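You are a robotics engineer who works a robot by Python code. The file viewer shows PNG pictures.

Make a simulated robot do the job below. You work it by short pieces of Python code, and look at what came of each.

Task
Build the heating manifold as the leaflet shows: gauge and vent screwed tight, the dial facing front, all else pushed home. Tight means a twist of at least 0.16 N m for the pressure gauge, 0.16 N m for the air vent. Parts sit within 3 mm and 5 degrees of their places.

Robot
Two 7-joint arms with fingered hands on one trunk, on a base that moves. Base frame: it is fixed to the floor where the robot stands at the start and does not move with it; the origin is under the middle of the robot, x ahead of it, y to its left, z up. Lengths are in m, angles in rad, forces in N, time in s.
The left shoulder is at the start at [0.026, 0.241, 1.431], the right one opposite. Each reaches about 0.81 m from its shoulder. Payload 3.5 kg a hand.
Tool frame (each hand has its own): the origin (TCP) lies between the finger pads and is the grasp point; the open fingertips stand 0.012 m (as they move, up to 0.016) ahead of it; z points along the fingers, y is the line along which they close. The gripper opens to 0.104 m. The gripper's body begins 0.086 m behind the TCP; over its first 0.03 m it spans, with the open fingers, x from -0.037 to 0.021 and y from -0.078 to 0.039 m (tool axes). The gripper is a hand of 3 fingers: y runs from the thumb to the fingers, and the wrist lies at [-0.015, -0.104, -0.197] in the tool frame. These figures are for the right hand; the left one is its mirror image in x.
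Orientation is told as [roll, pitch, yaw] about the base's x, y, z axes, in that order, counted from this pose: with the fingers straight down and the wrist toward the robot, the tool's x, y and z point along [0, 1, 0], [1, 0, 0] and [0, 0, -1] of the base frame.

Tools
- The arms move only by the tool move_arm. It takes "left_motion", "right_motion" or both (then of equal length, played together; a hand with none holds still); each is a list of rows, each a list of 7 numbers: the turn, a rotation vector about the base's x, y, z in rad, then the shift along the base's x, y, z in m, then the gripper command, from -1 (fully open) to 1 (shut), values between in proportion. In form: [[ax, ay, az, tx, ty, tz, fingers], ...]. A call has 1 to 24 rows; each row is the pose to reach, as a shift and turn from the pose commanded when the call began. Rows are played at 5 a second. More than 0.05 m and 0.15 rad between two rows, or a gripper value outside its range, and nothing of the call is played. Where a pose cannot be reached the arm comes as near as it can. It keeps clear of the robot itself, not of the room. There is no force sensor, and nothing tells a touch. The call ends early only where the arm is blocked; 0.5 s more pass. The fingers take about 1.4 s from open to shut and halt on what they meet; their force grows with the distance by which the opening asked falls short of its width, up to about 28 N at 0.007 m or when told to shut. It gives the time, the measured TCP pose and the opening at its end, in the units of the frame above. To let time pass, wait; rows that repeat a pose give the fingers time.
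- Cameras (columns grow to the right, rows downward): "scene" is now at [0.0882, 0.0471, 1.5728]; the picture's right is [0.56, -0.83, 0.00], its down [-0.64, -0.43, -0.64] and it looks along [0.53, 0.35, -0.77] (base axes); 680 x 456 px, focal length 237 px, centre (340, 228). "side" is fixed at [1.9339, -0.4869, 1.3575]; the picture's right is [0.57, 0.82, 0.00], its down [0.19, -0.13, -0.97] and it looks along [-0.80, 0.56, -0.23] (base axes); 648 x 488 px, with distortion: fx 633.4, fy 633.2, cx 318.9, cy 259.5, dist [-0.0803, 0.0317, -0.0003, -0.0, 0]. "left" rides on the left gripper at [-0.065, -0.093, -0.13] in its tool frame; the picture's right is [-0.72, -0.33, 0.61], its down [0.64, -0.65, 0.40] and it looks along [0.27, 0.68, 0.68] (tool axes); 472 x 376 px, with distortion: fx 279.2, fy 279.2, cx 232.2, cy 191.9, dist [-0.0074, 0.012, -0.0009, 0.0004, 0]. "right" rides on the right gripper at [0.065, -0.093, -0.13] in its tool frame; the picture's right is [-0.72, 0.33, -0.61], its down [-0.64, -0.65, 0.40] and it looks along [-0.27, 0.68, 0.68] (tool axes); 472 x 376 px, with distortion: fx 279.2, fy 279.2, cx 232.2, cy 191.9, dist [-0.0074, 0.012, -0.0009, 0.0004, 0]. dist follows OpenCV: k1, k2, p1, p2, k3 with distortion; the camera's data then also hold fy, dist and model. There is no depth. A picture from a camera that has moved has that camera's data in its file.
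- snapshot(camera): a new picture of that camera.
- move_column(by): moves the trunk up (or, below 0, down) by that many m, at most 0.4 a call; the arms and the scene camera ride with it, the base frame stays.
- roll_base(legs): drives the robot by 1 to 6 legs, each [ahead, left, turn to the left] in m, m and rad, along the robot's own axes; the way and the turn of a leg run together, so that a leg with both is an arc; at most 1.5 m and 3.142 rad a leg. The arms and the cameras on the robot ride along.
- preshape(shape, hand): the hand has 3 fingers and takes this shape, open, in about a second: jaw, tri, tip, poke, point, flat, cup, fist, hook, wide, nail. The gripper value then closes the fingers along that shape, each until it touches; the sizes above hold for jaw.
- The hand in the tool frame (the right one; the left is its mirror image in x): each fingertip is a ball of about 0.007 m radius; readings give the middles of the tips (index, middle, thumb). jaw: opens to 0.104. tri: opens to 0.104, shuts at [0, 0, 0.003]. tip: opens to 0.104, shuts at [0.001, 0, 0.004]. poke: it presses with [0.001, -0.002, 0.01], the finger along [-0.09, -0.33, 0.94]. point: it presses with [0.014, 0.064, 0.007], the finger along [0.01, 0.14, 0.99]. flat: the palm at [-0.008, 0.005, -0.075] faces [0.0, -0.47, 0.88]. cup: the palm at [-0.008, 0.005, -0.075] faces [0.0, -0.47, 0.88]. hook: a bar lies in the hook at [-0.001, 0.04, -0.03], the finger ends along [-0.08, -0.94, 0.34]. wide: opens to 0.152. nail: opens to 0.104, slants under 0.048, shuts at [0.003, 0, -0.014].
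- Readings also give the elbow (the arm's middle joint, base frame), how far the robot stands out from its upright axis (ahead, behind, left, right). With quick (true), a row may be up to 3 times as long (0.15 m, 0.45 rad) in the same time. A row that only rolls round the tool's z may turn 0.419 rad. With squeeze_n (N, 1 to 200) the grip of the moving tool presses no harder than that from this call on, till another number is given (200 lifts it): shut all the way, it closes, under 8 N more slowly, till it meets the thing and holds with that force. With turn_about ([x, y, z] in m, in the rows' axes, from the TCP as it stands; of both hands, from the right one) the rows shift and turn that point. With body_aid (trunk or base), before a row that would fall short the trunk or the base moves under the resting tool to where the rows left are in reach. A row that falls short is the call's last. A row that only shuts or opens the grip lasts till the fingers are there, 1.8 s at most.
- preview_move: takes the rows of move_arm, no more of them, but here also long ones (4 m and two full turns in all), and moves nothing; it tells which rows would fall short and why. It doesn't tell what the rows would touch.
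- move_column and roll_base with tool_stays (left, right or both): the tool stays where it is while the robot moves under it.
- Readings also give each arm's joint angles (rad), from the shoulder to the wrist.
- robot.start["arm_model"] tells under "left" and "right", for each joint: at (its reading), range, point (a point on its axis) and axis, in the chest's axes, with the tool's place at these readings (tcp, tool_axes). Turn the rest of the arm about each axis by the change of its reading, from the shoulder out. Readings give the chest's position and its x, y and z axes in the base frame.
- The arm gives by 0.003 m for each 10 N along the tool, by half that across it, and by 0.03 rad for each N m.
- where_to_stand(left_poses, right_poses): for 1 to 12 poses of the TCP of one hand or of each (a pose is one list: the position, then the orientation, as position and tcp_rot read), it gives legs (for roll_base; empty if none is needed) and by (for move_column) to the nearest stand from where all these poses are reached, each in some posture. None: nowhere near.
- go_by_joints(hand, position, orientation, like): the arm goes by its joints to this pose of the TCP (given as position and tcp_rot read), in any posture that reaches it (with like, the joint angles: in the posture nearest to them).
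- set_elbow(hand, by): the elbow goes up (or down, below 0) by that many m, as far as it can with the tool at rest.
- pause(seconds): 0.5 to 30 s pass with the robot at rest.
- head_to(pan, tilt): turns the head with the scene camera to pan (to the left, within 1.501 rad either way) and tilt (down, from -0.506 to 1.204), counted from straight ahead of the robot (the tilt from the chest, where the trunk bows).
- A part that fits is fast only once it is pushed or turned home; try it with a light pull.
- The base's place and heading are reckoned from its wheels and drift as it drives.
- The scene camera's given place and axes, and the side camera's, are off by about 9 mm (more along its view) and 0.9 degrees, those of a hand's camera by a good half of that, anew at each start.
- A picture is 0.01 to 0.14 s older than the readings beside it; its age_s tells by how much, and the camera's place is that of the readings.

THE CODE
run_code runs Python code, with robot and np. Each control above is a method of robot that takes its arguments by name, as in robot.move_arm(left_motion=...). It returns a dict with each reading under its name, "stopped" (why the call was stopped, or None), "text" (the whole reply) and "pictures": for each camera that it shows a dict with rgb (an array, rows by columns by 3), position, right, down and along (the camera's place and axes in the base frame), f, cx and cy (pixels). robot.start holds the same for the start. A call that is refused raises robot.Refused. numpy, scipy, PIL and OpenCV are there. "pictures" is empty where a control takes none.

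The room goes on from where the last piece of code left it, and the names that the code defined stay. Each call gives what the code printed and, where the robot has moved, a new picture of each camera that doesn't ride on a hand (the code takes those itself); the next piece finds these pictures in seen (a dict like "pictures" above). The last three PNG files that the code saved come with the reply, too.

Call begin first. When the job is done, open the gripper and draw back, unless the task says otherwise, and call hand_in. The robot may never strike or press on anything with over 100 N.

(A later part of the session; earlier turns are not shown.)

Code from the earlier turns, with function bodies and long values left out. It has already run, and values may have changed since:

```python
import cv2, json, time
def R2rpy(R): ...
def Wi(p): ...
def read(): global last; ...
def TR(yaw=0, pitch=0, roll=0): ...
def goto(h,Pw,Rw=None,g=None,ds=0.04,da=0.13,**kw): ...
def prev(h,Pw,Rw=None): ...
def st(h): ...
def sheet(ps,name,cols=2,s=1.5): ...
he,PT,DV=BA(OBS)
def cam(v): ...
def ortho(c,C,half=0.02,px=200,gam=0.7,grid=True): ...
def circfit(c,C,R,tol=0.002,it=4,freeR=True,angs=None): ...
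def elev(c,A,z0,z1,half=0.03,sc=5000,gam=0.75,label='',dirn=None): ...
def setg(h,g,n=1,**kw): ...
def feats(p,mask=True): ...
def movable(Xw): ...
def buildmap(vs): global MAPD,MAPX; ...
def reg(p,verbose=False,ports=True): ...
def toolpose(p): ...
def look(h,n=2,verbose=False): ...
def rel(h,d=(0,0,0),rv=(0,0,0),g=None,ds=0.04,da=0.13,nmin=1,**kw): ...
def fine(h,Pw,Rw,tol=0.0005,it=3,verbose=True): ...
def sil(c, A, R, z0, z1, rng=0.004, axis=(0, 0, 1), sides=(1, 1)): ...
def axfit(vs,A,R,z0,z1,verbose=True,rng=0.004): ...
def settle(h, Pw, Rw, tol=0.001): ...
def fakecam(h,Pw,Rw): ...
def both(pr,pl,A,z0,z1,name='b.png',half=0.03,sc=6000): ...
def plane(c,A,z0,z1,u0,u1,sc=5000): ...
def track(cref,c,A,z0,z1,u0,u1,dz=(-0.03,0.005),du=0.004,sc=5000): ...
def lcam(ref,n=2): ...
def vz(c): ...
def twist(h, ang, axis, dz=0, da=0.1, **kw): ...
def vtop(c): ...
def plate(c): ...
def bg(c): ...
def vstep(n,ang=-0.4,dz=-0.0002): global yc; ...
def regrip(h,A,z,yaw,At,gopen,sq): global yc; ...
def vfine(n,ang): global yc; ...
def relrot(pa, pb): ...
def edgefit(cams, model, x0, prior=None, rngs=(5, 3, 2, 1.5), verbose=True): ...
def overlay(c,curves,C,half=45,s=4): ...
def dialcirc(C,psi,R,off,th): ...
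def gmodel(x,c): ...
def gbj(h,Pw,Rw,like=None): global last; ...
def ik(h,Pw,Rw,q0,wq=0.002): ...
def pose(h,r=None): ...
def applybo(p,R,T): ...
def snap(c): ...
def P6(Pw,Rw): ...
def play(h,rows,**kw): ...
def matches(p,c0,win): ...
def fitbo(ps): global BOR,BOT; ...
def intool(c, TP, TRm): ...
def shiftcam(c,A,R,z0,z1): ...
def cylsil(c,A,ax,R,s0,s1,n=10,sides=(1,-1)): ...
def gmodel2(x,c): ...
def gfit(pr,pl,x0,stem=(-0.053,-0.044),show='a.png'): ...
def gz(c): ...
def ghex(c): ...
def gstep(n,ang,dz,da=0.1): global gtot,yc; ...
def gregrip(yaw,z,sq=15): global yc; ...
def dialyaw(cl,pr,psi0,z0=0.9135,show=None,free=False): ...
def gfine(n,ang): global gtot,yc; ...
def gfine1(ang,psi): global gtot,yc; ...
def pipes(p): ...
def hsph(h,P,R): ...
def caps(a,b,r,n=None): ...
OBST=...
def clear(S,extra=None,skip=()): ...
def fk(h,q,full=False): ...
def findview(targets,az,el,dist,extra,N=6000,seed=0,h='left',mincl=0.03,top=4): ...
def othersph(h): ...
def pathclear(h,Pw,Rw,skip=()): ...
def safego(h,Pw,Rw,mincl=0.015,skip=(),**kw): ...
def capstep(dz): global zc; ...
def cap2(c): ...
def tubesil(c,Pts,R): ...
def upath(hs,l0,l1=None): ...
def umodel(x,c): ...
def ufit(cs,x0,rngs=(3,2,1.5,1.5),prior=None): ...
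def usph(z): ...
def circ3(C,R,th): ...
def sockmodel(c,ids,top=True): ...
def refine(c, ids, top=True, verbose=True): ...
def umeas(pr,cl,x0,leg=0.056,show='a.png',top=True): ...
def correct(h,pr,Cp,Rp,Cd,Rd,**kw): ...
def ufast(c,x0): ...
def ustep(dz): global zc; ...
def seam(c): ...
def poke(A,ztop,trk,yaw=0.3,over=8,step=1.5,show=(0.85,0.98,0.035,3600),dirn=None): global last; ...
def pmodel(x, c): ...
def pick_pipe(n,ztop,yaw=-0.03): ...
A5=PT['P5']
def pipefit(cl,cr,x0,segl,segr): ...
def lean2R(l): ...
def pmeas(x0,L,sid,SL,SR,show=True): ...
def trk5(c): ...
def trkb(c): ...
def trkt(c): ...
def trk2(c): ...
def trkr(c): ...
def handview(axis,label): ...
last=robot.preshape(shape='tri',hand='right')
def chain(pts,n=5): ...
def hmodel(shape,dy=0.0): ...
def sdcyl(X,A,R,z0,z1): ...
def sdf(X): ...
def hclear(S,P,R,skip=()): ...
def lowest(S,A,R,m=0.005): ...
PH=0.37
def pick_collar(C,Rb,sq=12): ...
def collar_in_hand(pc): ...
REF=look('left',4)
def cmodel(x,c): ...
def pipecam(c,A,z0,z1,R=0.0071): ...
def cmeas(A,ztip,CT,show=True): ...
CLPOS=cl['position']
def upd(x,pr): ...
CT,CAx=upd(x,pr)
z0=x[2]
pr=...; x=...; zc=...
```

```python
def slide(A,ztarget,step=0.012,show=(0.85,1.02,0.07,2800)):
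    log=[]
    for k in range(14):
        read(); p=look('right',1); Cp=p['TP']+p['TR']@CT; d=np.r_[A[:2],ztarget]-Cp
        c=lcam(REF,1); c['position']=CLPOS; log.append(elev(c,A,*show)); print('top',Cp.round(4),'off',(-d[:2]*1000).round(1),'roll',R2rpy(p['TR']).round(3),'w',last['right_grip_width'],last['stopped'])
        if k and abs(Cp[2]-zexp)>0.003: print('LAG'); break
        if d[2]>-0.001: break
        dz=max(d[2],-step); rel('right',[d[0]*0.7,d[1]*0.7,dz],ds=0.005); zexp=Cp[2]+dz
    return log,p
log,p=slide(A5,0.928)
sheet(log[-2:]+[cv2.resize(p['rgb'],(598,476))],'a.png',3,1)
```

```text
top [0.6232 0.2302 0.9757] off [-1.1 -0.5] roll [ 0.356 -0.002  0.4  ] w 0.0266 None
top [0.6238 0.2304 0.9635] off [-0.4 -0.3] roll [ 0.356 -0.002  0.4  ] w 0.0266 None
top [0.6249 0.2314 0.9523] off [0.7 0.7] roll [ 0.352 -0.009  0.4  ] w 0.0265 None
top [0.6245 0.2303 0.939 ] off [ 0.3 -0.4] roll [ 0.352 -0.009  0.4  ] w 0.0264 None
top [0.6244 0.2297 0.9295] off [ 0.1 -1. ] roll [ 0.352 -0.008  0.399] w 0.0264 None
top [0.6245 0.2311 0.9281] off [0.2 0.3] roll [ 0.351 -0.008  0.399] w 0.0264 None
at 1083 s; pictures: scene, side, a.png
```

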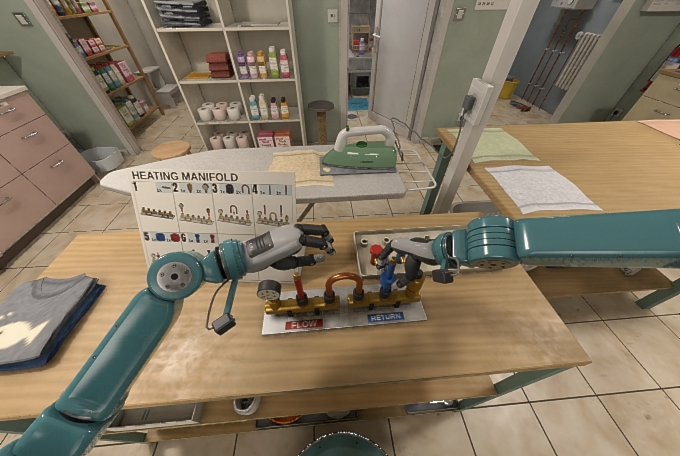

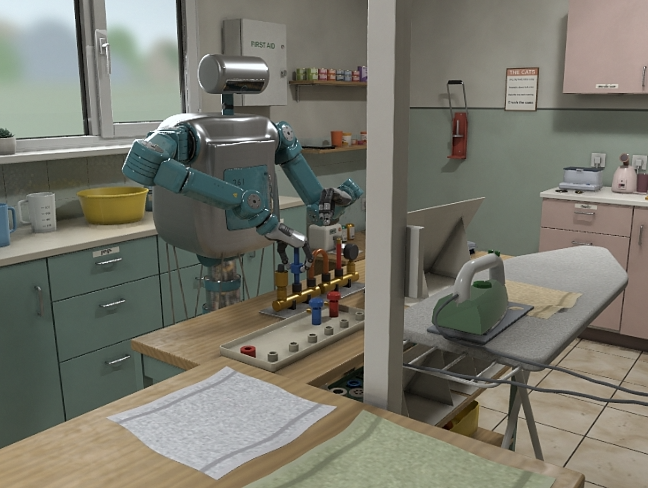

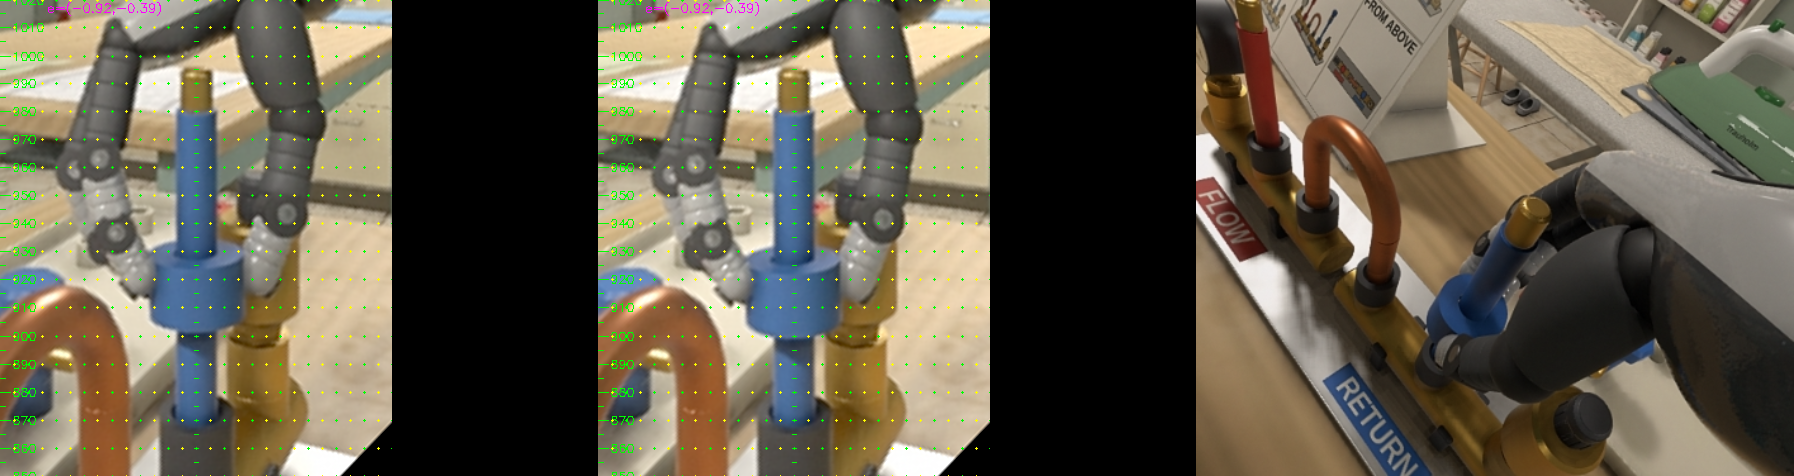

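```python
log,p=slide(A5,0.898,step=0.008)
def cmodel2(x,c):
    Rm=lean2R(x[3:5]); ax=Rm[:,2]; o=Wi(c['position']); a=np.arctan2(o[1]-x[1],o[0]-x[0]); out=[]
    cir=lambda R,s,th:(x[:3]+ax*s+(R*np.c_[np.cos(th),np.sin(th),0*th])@Rm.T,0)
    if c['kind']=='L':
        out.append(cir(0.017,-0.021,a+np.linspace(-1.3,1.3,14)))
        out.append(cir(0.0078,0,a+np.linspace(-1.2,1.2,8)))
        out+=cylsil(c,x[:3],ax,0.017,-0.020,-0.014,4)
    else:
        out.append(cir(0.0078,0,a+np.linspace(-1.5,1.5,14)))
        out.append(cir(0.017,0,a+np.pi+np.linspace(0.7,1.5,8)))
        out+=cylsil(c,x[:3],ax,0.017,-0.019,-0.002,8,sides=(-1,))
    return out
def cmeas2(A,show=True):
    read(); pr=look('right',3); cl=lcam(REF,3); cl['position']=CLPOS; cr=cam(pr); cl=dict(cl,kind='L'); cr=dict(cr,kind='R')
    x0=np.r_[pr['TP']+pr['TR']@CT,(pr['TR']@CAx)[:2]]
    x=edgefit([cl,cr],cmodel2,x0,prior=[0.002]*3+[0.05]*2,rngs=(3,2,1.5,1.2),verbose=False); b=x[:3]-lean2R(x[3:])[:,2]*0.021
    print('top',((x[:3]-A)*1000).round(1),'pred',((x0[:3]-A)*1000).round(1),'bottom',((b-A)*1000).round(1),'lean',x[3:].round(3),x0[3:].round(3))
    if show: sheet([overlay(c,cmodel2(x,c),x[:3]-[0,0,0.015],half=50,s=5) for c in (cl,cr)]+[elev(cl,A,0.83,0.93,0.05,5000)],'a.png',3,1)
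    return x,pr,cl,cr
x,pr,cl,cr=cmeas2(A5); sheet([pr['rgb'],cl['rgb']],'b.png',2,1.6)
```

```text
top [0.6244 0.2311 0.9279] off [0.2 0.4] roll [ 0.351 -0.008  0.4  ] w 0.0264 None
top [0.6244 0.231  0.92  ] off [0.2 0.3] roll [ 0.352 -0.008  0.4  ] w 0.0264 None
top [0.6234 0.2313 0.9115] off [-0.8  0.6] roll [ 0.352 -0.009  0.399] w 0.0264 None
top [0.6244 0.2313 0.9032] off [0.2 0.6] roll [ 0.352 -0.009  0.4  ] w 0.0267 None
top [0.6242 0.2312 0.8982] off [-0.   0.5] roll [ 0.352 -0.009  0.399] w 0.0264 None
top [ 0.3  0.1 26.1] pred [-0.1  0.5 26.1] bottom [-1.1  1.2  5.1] lean [ 0.063 -0.049] [ 0.022 -0.042]
at 1089 s; pictures: scene, side, a.png, b.png
```

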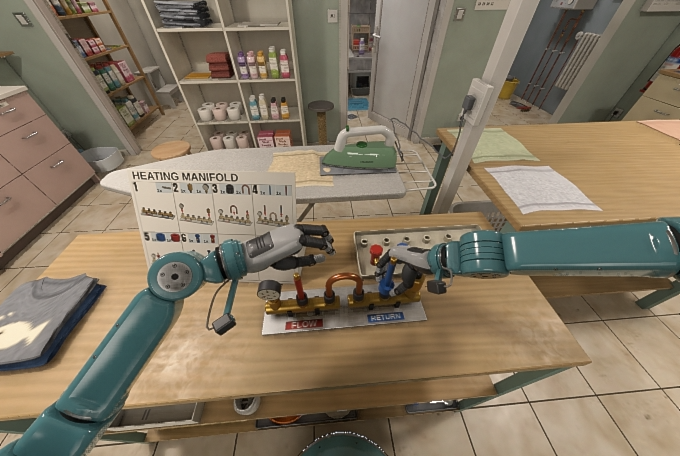

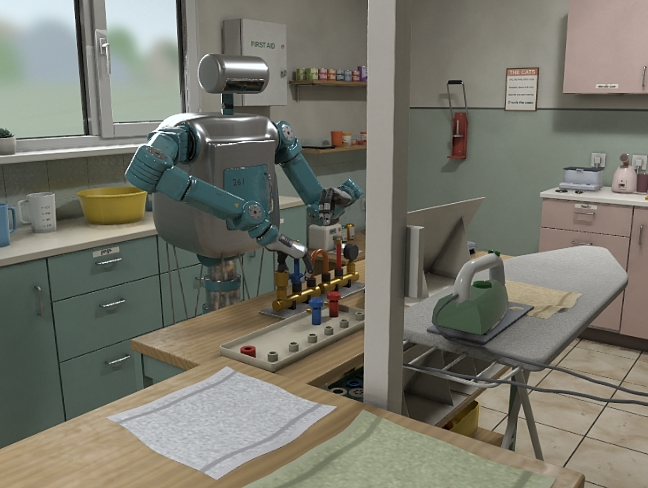

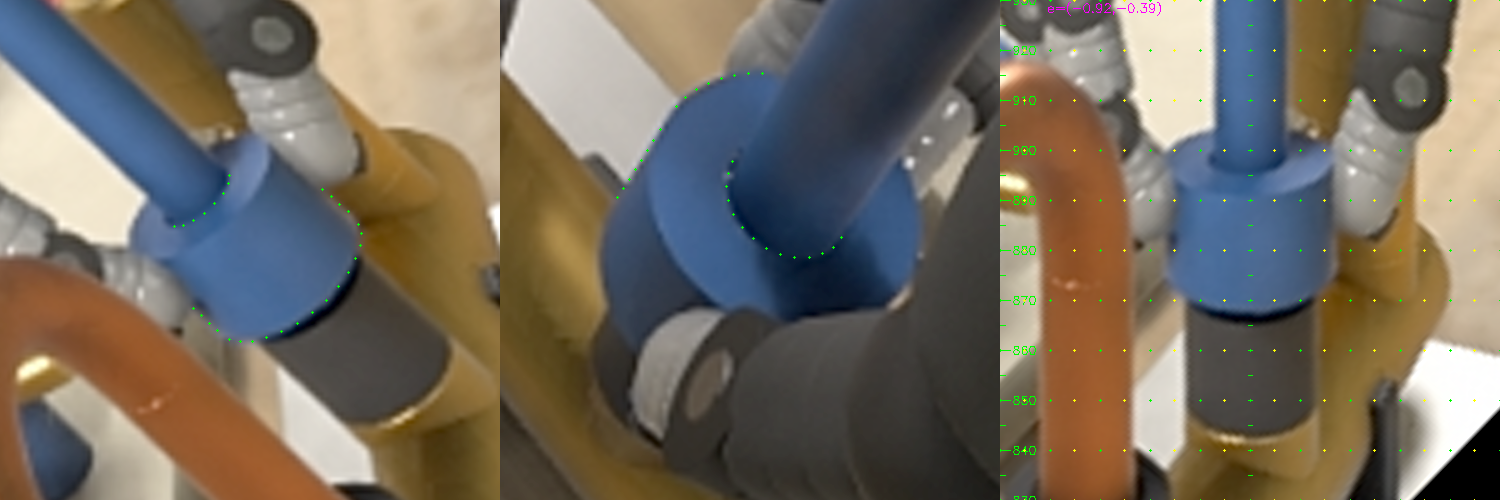

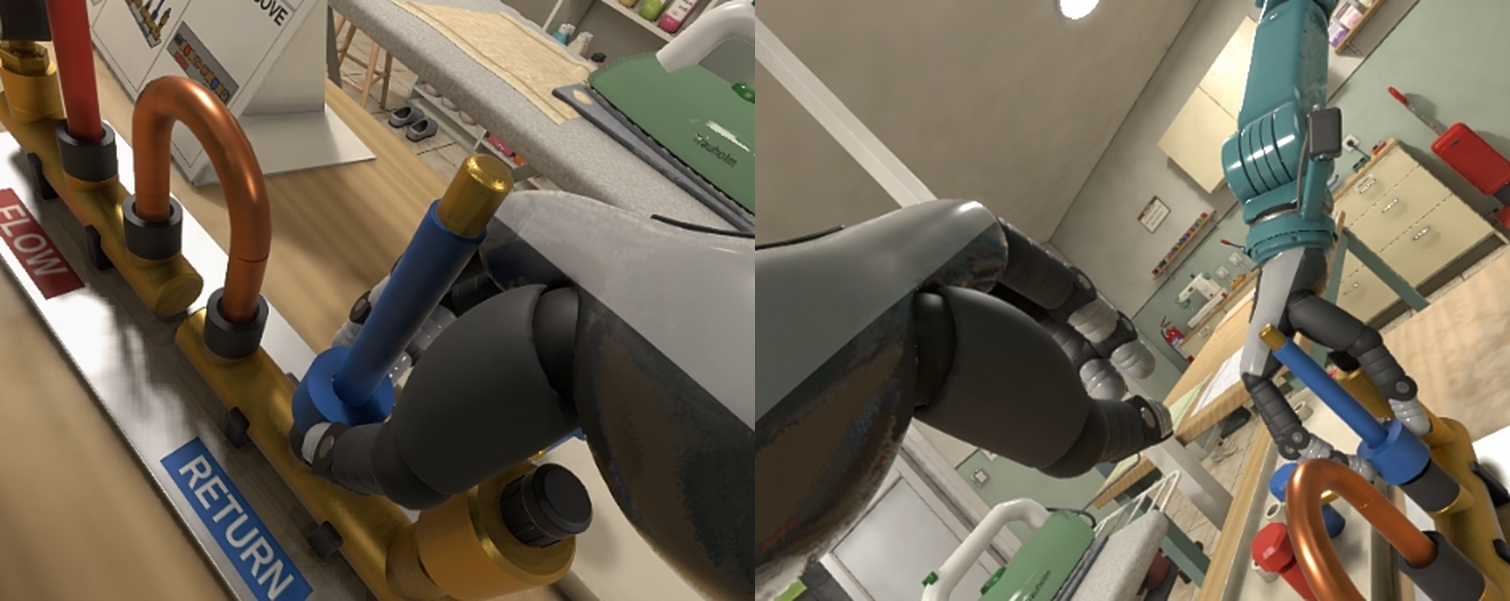

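```python
rel('right',[0.0005,-0.0009,-0.002]); x,pr,cl,cr=cmeas2(A5,False); c0=cl; z0=pr['TP'][2]; zc=0; P0=pr['TP'].copy(); log=[]
def trkc(c,A=A5): return track(c0,c,A,x[2]-0.034,x[2]-0.002,-0.012,0.016,dz=(-0.03,0.005))
for k in range(12):
    rel('right',[0,0,-0.0025]); zc-=2.5; read(); p=look('right',2); c=lcam(REF,2); c['position']=CLPOS; hz=(p['TP'][2]-z0)*1000
    print(zc,'hand',((p['TP']-P0)*1000).round(1),'top',round((p['TP']+p['TR']@CT)[2],4),'collar',trkc(c),R2rpy(p['TR']).round(3),last['right_grip_width']); log.append(elev(c,A5,0.83,0.93,0.035,4000))
    if hz-zc>2.2: break
sheet(log[-5:],'a.png',5,1); sheet([p['rgb'],c['rgb']],'b.png',2,1.6)
```

```text
top [ 0.3 -0.7 25.2] pred [ 0.2 -0.8 25.5] bottom [-0.8  0.   4.2] lean [ 0.053 -0.034] [ 0.023 -0.042]
-2.5 hand [ 0.  -0.  -2.8] top 0.8948 collar [-0.2  -2.8   0.98] [ 0.352 -0.01   0.4  ] 0.0264
-5.0 hand [ 0.4 -0.1 -4.8] top 0.8929 collar [-0.2  -5.2   0.98] [ 0.352 -0.01   0.4  ] 0.0245
-7.5 hand [ 0.3  0.1 -8.6] top 0.889 collar [-0.2  -9.2   0.96] [ 0.351 -0.009  0.4  ] 0.0244
-10.0 hand [  0.1  -0.1 -11.1] top 0.8865 collar [ -0.2  -12.     0.94] [ 0.351 -0.008  0.4  ] 0.0244
-12.5 hand [  0.5  -0.6 -13.9] top 0.8837 collar [ -0.2  -14.6    0.93] [ 0.352 -0.01   0.4  ] 0.0245
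-15.0 hand [ -0.2  -0.5 -16.5] top 0.8811 collar [  0.   -17.8    0.91] [ 0.351 -0.009  0.4  ] 0.0245
-17.5 hand [ -0.2  -0.3 -18.3] top 0.8794 collar [ -0.2  -19.6    0.87] [ 0.352 -0.009  0.4  ] 0.0245
-20.0 hand [  0.1  -0.5 -20.3] top 0.8773 collar [ -0.2  -21.6    0.76] [ 0.351 -0.01   0.399] 0.0244
-22.5 hand [  0.2  -0.4 -21.2] top 0.8765 collar [ -0.4  -21.6    0.78] [ 0.354 -0.013  0.401] 0.0245
-25.0 hand [  0.4  -0.1 -21.5] top 0.8761 collar [ -0.6  -21.6    0.77] [ 0.353 -0.013  0.4  ] 0.0246
at 1100 s; pictures: scene, side, a.png, b.png
```

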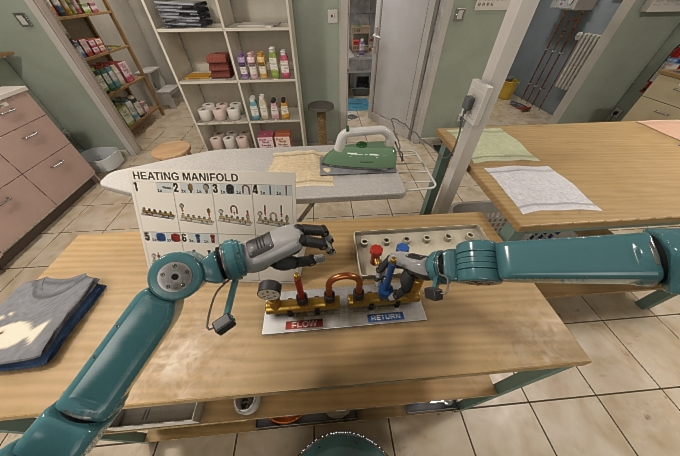

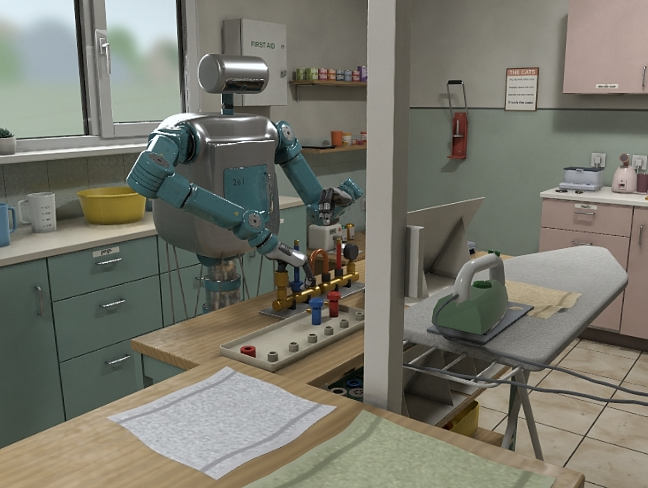

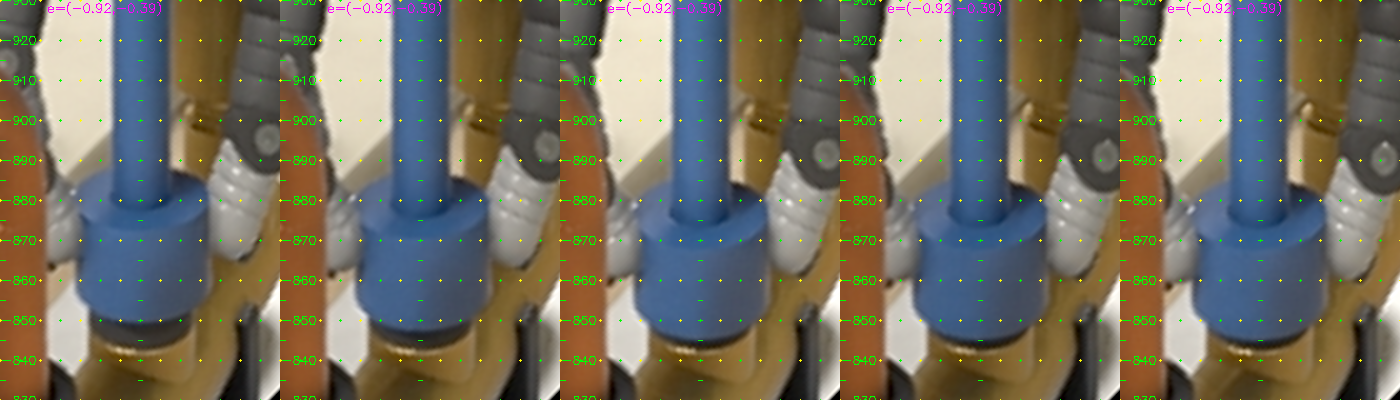

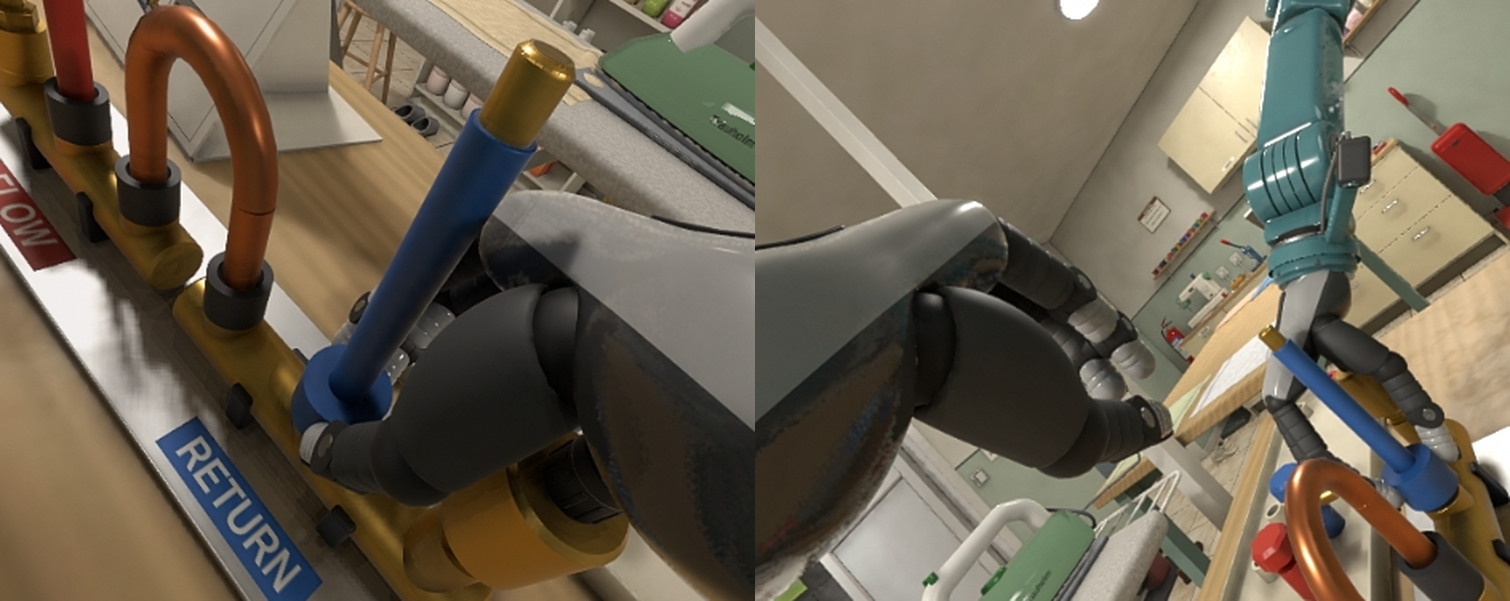

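```python
rel('right',[0,0,0.002]); zc+=2; setg('right',1,n=2,squeeze_n=20); read(); c2=lcam(REF,3); c2['position']=CLPOS
def trkc2(c,A=A5): return track(c2,c,A,0.836,0.885,-0.012,0.016,dz=(-0.006,0.006))
log=[elev(c2,A5,0.83,0.93,0.035,4000)]
def stepz(d,A,trk,show=(0.83,0.93,0.035,4000)):
    global zc
    rel('right',[0,0,d/1000]); zc+=d; read(); p=look('right',2); c=lcam(REF,2); c['position']=CLPOS; hz=(p['TP'][2]-z0)*1000
    print(round(zc,1),'hand',((p['TP']-P0)*1000).round(1),'part',trk(c),R2rpy(p['TR']).round(3),last['right_grip_width']); log.append(elev(c,A,*show)); return hz,p
for k in range(5):
    hz,p=stepz(-1.5,A5,trkc2)
    if hz-zc>6.5 or hz<-24.5: break
sheet(log[-5:],'a.png',5,1)
```

```text
-24.5 hand [  0.5   0.2 -21.8] part [-0.2  0.   1. ] [ 0.354 -0.013  0.4  ] 0.0245
-26.0 hand [  0.5   0.2 -22.3] part [-0.2  0.   1. ] [ 0.353 -0.012  0.4  ] 0.0246
-27.5 hand [  0.7   0.1 -22.6] part [-0.4   0.    0.99] [ 0.353 -0.013  0.4  ] 0.025
-29.0 hand [  0.7   0.1 -22.6] part [-0.4  -0.2   0.99] [ 0.354 -0.012  0.401] 0.025
-30.5 hand [  0.9   0.4 -22.9] part [-0.4  -0.2   0.99] [ 0.354 -0.012  0.403] 0.0253
at 1106 s; pictures: scene, side, a.png
```

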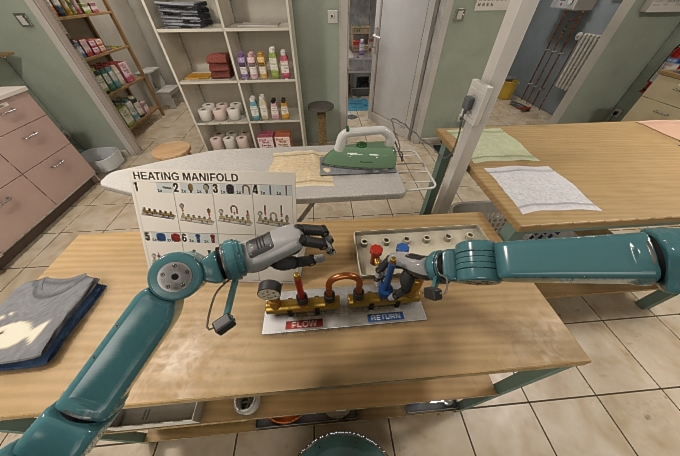

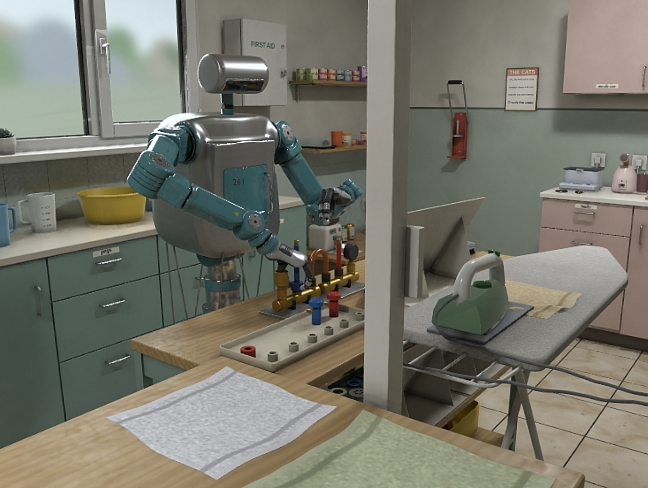

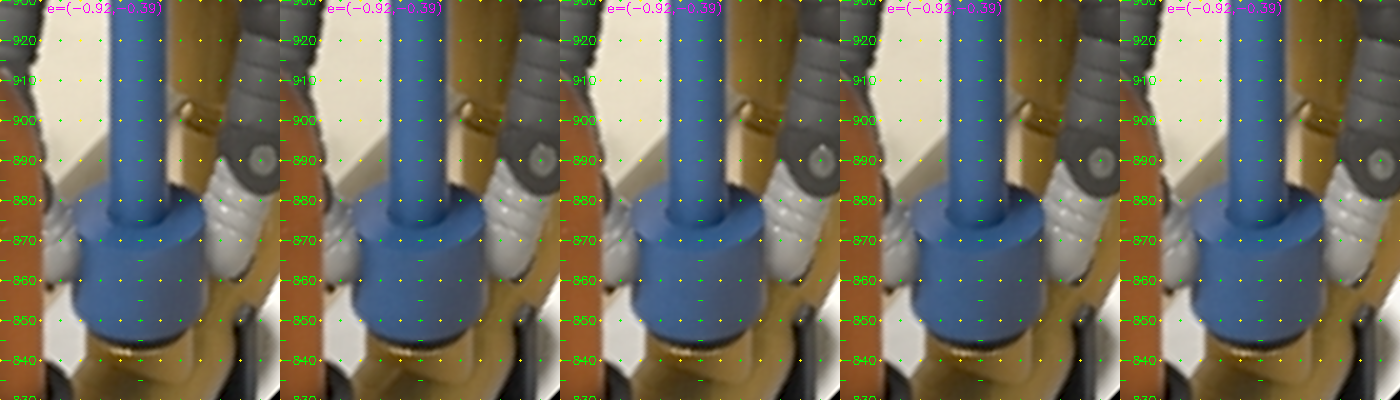

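```python
log=[]
for d in (4,4,1.3,1.3,0.9): hz,p=stepz(d,A5,trkc2)
sheet(log[-5:],'a.png',5,1)
```

```text
-26.5 hand [  0.7   0.2 -22.9] part [ 0.   -0.2   0.99] [ 0.353 -0.012  0.402] 0.0246
-22.5 hand [  0.7   0.  -22.2] part [0.2 0.  1. ] [ 0.352 -0.008  0.402] 0.0244
-21.2 hand [  0.5  -0.1 -21.9] part [0.2  0.   0.99] [ 0.351 -0.007  0.402] 0.0242
-19.9 hand [  0.5  -0.2 -21.7] part [0.4  0.   0.99] [ 0.35  -0.005  0.401] 0.0242
-19.0 hand [  0.4  -0.  -21.3] part [0.4  0.   0.99] [ 0.349 -0.004  0.4  ] 0.0241
at 1111 s; pictures: scene, side, a.png
```

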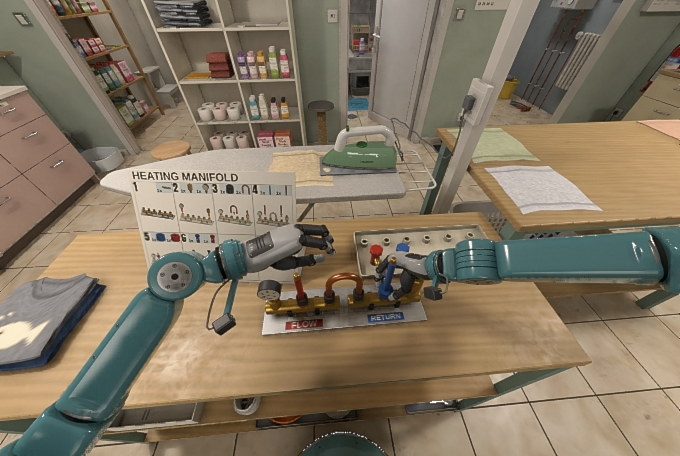

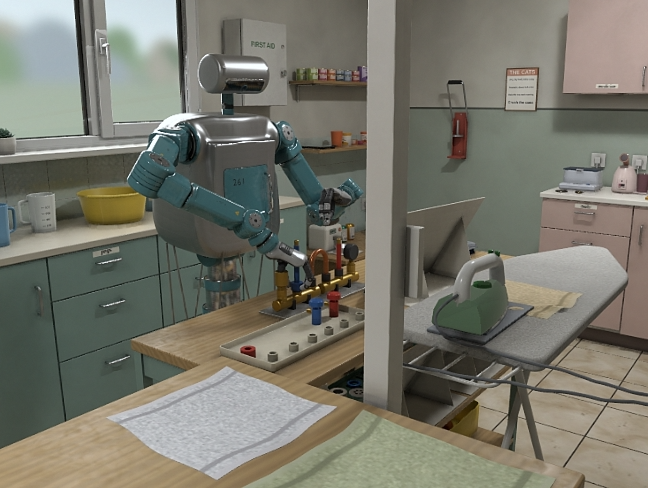

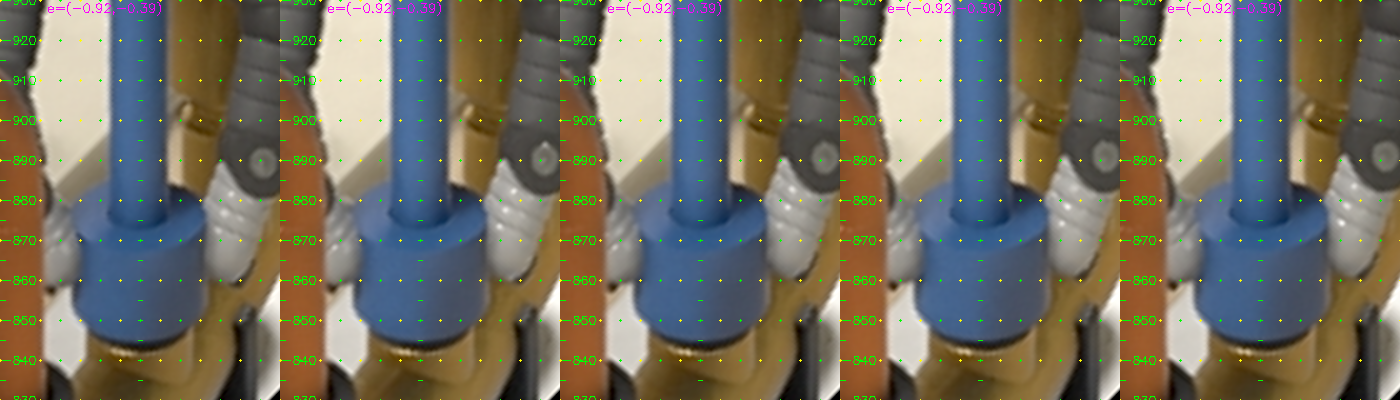

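```python
rel('right',[0,0,-0.0028]); setg('right',0.22); read(); print(last['right_grip_width'])
rel('right',[0,0,0.06],ds=0.008); rel('right',[0,0,0.11],ds=0.02); read(); c=lcam(REF,3); c['position']=CLPOS; print(trkc2(c)); p=look('right',3)
sheet([elev(c,A5,0.82,1.01,0.04,4000),elev(cam(p),A5,0.82,1.01,0.04,4000)],'b.png',2,1)
OBST['bcol']=caps(np.r_[A5[:2],0.86],np.r_[A5[:2],0.865],0.02)
Cr=PT['rc'].copy(); Rr=TR(-0.9,0,PH); setg('right',0.0)
print(safego('right',[0.73,0.0,1.04],TR(-0.3,0,PH)), safego('right',[Cr[0],Cr[1],0.93],Rr))
goto('right',[Cr[0],Cr[1],0.86],Rr,ds=0.02); read(); p2=look('right',3); st('right')
C,R_,q=circfit(cam(p2),Cr,0.0078,0.003); C,R_,q=circfit(cam(p2),C,0.0078,0.0015); print(Cr,C,R_,q)
sheet([cv2.resize(p2['rgb'],(565,450)),ortho(cam(p2),C,0.03,450)],'a.png',2,1.2)
```

```text
0.0413
[0.2  0.   0.98]
True True
right [ 0.7594 -0.1164  0.8627] rpy [ 0.365  -0.002  -0.9019] w 0.0495 q [1.527, 1.07, -2.086, 1.335, 0.691, -0.555, 2.026] elb [ 0.4022 -0.1189  1.2048] chest [0.2203 0.3769 1.2441]
[ 0.7605 -0.1191  0.8239] [ 0.7592 -0.1193  0.8239] 0.007637723490222065 0.9305555555555556
at 1123 s; pictures: scene, side, b.png, a.png
```

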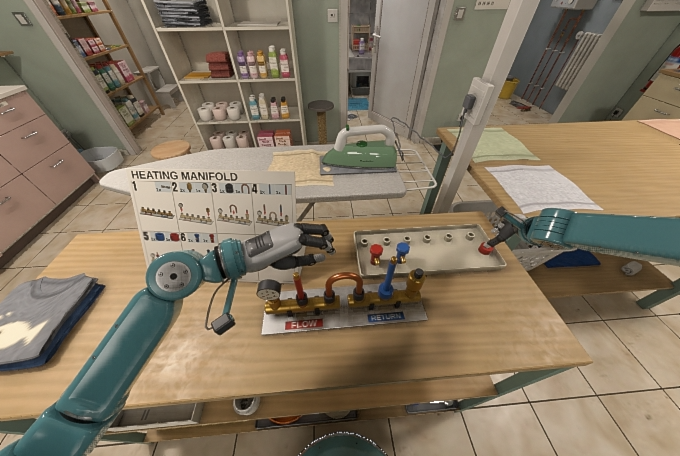

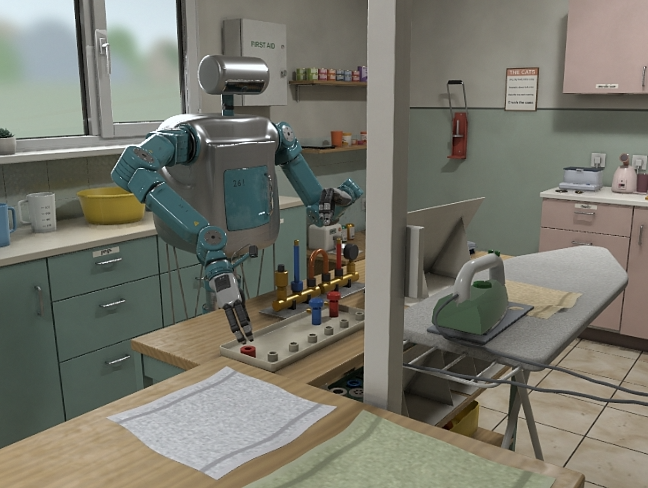

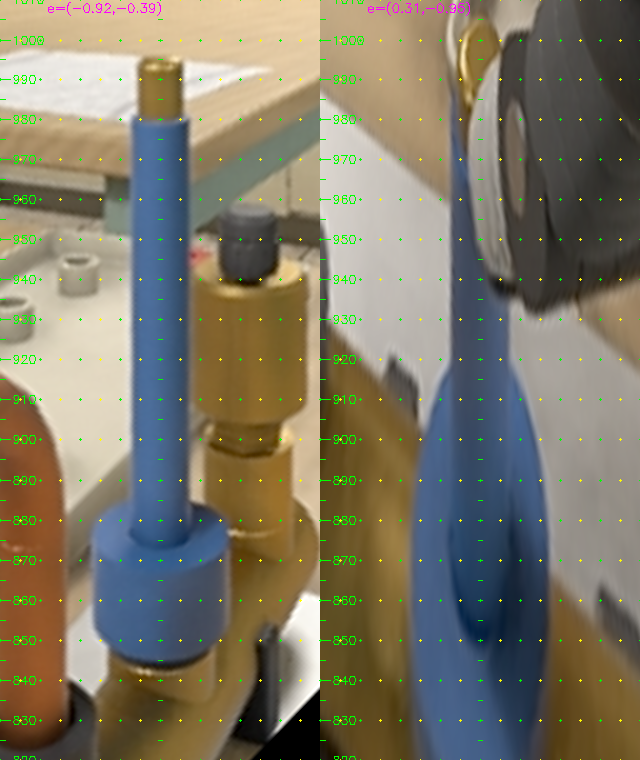

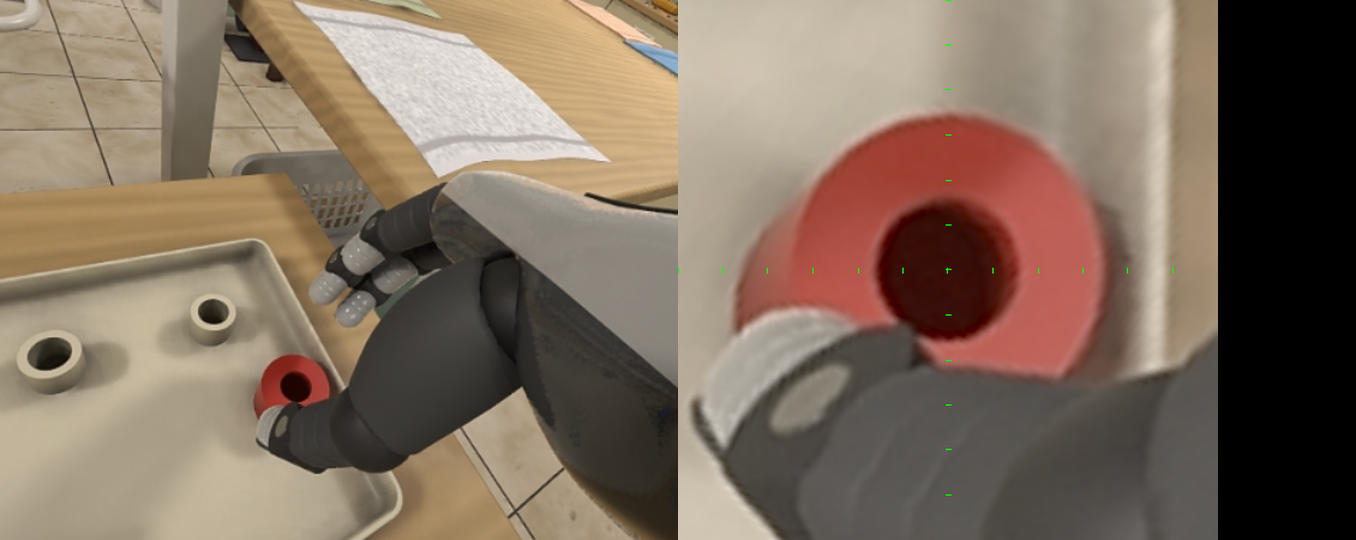

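```python
q0=np.array(last['right_joint angles'])
for yaw,ph in ((0,0),(-0.05,0),(0,-0.1),(0,0.15),(0,0.37)):
    P_=np.r_[C[:2],0.819]; q,e=ik('right',P_,TR(yaw,0,ph),q0); print(yaw,ph,round(e,4),q.round(2),prev('right',P_,TR(yaw,0,ph))[:100].replace('\n',' '))
```

```text
0 0 0.0003 [ 1.15  0.95 -1.53  0.91  1.64 -0.44 -0.11] every row is in reach right fingertips at the last pose, as now bent (base frame): [[0.783, 0.156, 0
-0.05 0 0.0003 [ 1.21  0.96 -1.64  0.94  1.59 -0.41  0.05] every row is in reach right fingertips at the last pose, as now bent (base frame): [[0.784, 0.155, 0
0 -0.1 0.0004 [ 1.36  0.95 -1.93  1.    1.46 -0.33  0.25] every row is in reach right fingertips at the last pose, as now bent (base frame): [[0.783, 0.156, 0
0 0.15 0.0001 [ 1.5   0.79 -2.54  0.71  0.27  0.43  2.02] every row is in reach right fingertips at the last pose, as now bent (base frame): [[0.783, 0.157, 0
0 0.37 0.0068 [ 1.23  0.68 -2.38  0.21  0.37  0.84  2.1 ] right hand would fall short: row 4 (row 4: the arm is stretched; short by 0.004 m and 0.07 rad; the
at 1123 s; pictures: scene, side
```

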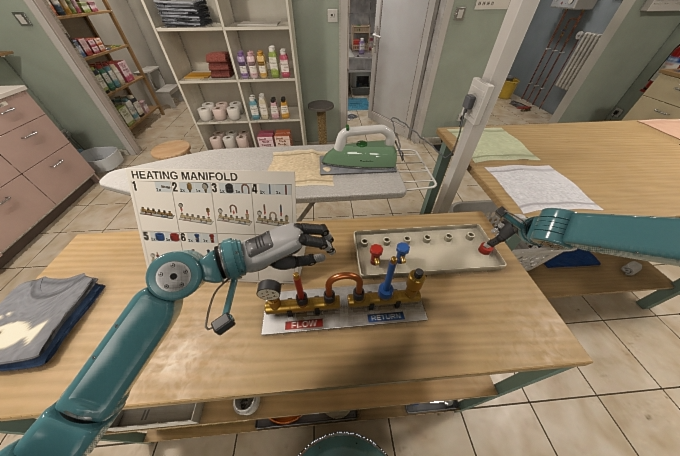

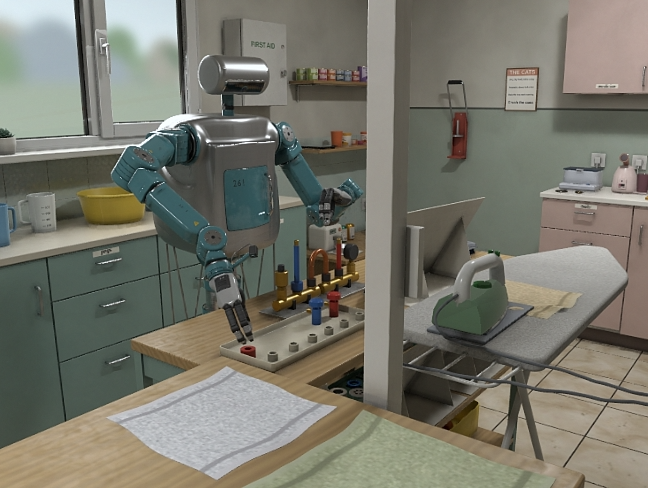

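```python
rel('right',[0,0,0.03]); Rv=TR(0,0,0); setg('right',0.1)
print(safego('right',[C[0],C[1],0.89],Rv)); goto('right',[C[0],C[1],0.85],Rv,ds=0.02); read(); p3=look('right',3); st('right')
C2,R_,q=circfit(cam(p3),C,0.0078,0.002); print(C2,R_,q)
sheet([cv2.resize(p3['rgb'],(565,450)),ortho(cam(p3),np.r_[C[:2],0.82],0.045,450),ortho(cam(p2),np.r_[C[:2],0.82],0.045,450)],'a.png',3,1)
```

```text
True
right [ 0.7585 -0.1197  0.8497] rpy [-0.002   0.007   0.0021] w 0.047 q [1.445, 0.997, -1.97, 1.023, 1.82, -0.37, -0.047] elb [ 0.4164 -0.1056  1.1919] chest [0.2209 0.3776 1.246 ]
[ 0.76   -0.1206  0.8239] 0.007726576289471652 0.9583333333333334
at 1128 s; pictures: scene, side, a.png
```

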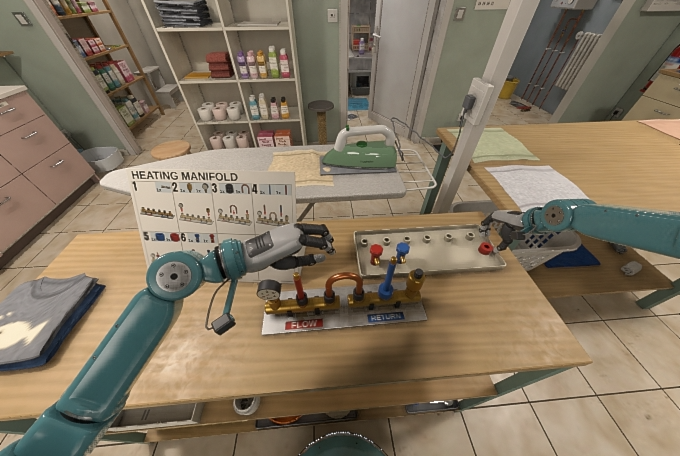

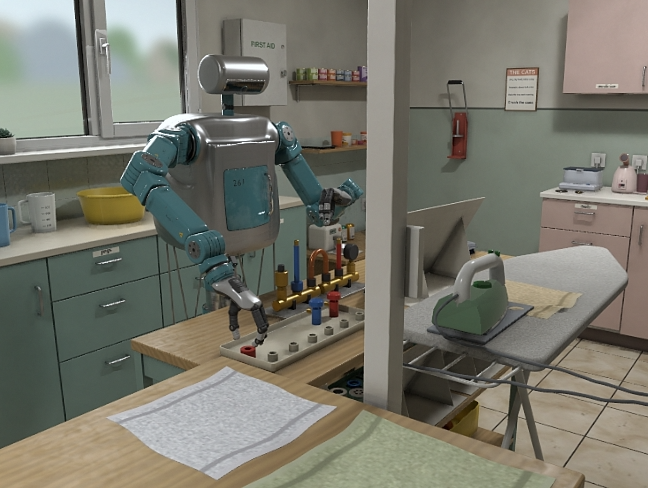

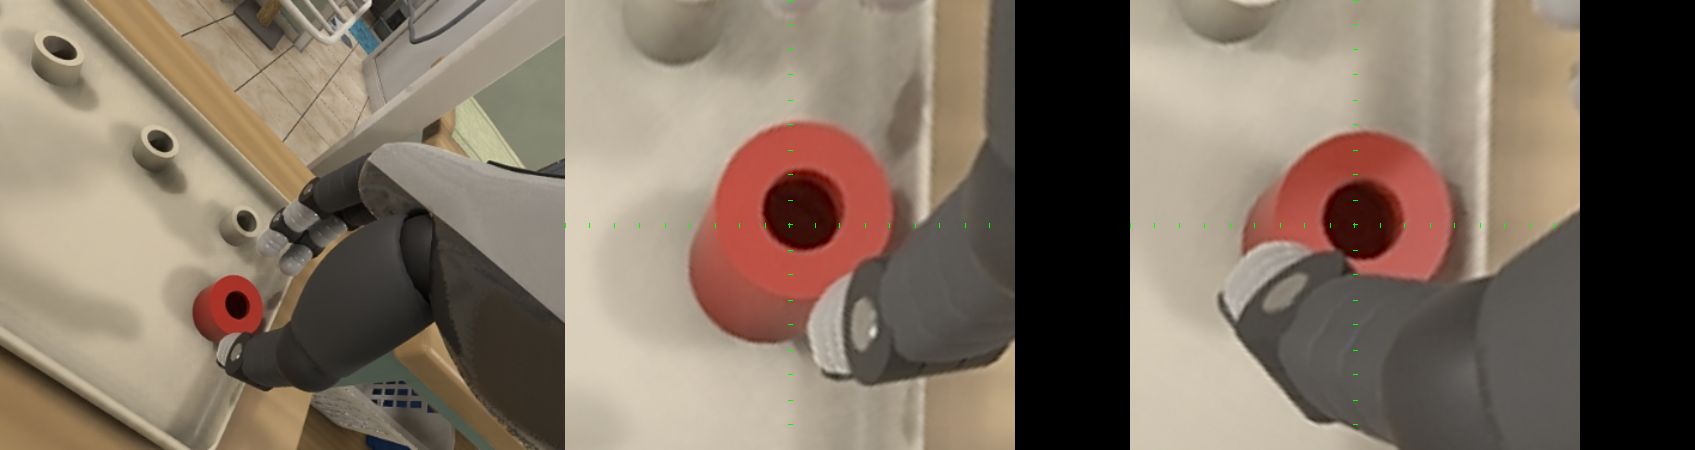

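```python
pc=pick_collar(C2,Rv,sq=10)
```

```text
err mm [ 0.4032 -0.2374 -0.0845] mrad [ 2.1211  1.8833 -3.542 ]
err mm [-0.0924 -0.3404  0.0943] mrad [ 2.4409  2.1988 -3.7293]
at [0.1554 0.0602 0.2278]
0.0286 [[0.0093, 0.0201, 0.0039], [-0.008, 0.0197, 0.0043], [0.0003, -0.0218, 0.0026]] [0.1185 0.073  0.1967]
0.0286 [[0.0093, 0.0201, 0.0039], [-0.008, 0.0197, 0.0043], [0.0003, -0.0218, 0.0026]]
at 1136 s; pictures: scene, side, a.png
```

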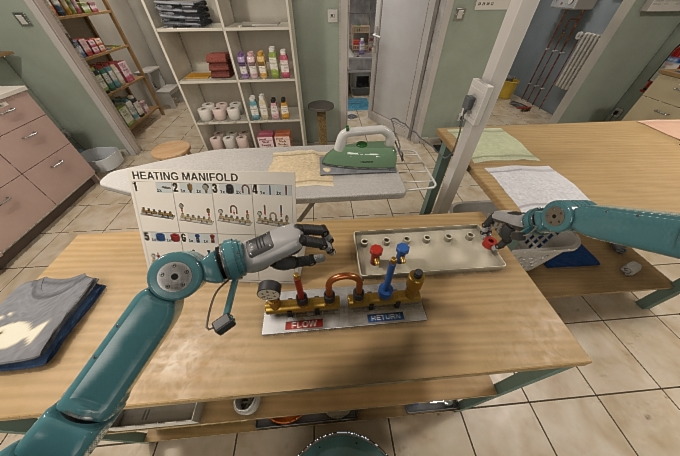

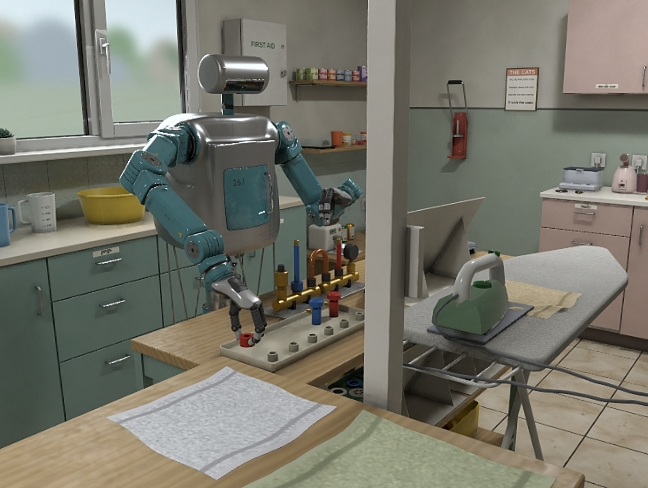

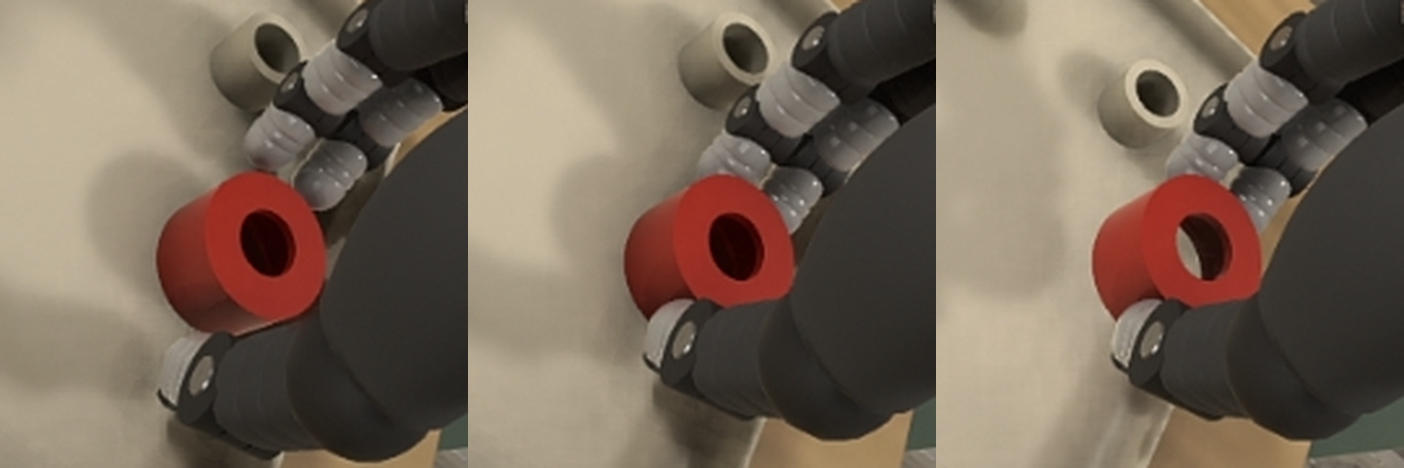

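```python
Pd=np.array([0.745,-0.035,0.8209]); goto('right',Pd+[0,0,0.03],Rv,ds=0.02); goto('right',Pd+[0,0,0.004],Rv,ds=0.008); settle('right',Pd+[0,0,0.004],Rv,0.0005)
rel('right',[0,0,-0.0043],ds=0.002); read(); p=look('right'); print(p['TP']); setg('right',0.05); rel('right',[0,0,0.045],ds=0.012); read()
Rb=TR(-0.7,0,0.42); goto('right',[0.744,-0.036,0.86],Rb); read(); p2=look('right',3); st('right')
C=np.array([0.745,-0.035,0.8237]); C,R_,q=circfit(cam(p2),C,0.0078,0.003); C,R_,q=circfit(cam(p2),C,0.0078,0.0015); print(C,R_,q)
sheet([cv2.resize(p2['rgb'],(565,450)),ortho(cam(p2),C,0.03,450)],'b.png',2,1)
if q>0.8 and abs(R_-0.0077)<0.0004: pc=pick_collar(C,Rb); CT,CAx=collar_in_hand(pc)
```

```text
err mm [-0.6765  1.1087 -0.366 ] mrad [ 5.8131 -5.715  -0.0742]
  now [-1.0776 -0.0514  0.078 ] [-2.3595 -1.0421  5.0293]
[ 0.7456 -0.0337  0.8218]
right [ 0.7441 -0.0353  0.8608] rpy [ 0.421  -0.001  -0.7019] w 0.0483 q [1.236, 1.127, -1.698, 1.538, 0.518, -0.597, 1.932] elb [ 0.3782 -0.1263  1.1758] chest [0.2198 0.3759 1.2462]
[ 0.7455 -0.0326  0.8237] 0.007766269003824534 0.9180327868852459
err mm [ 0.3141 -0.1898  1.1706] mrad [-0.0432  2.8955  0.9584]
  now [-0.0131 -0.2499 -1.9664] [0.6027 2.3994 0.6898]
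err mm [ 0.4238 -0.1719 -1.4453] mrad [-0.2291  1.9417  0.3419]
  now [0.0239 0.2269 1.6635] [-1.9781 -5.3567  0.0447]
at [ 0.6958  0.3935 -0.2811]
0.0262 [[0.0099, 0.0176, 0.0039], [-0.0076, 0.0206, 0.0042], [0.0, -0.0229, 0.0028]] [ 0.6963  0.4218 -0.2479]
0.0268 [[0.0088, 0.0176, 0.0039], [-0.0099, 0.02, 0.0032], [-0.0007, -0.0248, 0.003]]
[ 0.7446 -0.0332  0.8237] 0.007888120590512662 0.9310344827586207 [ 1.2084  0.205  -3.018 ]
[ 0.743  -0.0331  0.8524] 0.007308228989135621 0.7903225806451613 [ 0.9844 -1.5876 -3.1056]
at 1157 s; pictures: scene, side, b.png, a.png
```

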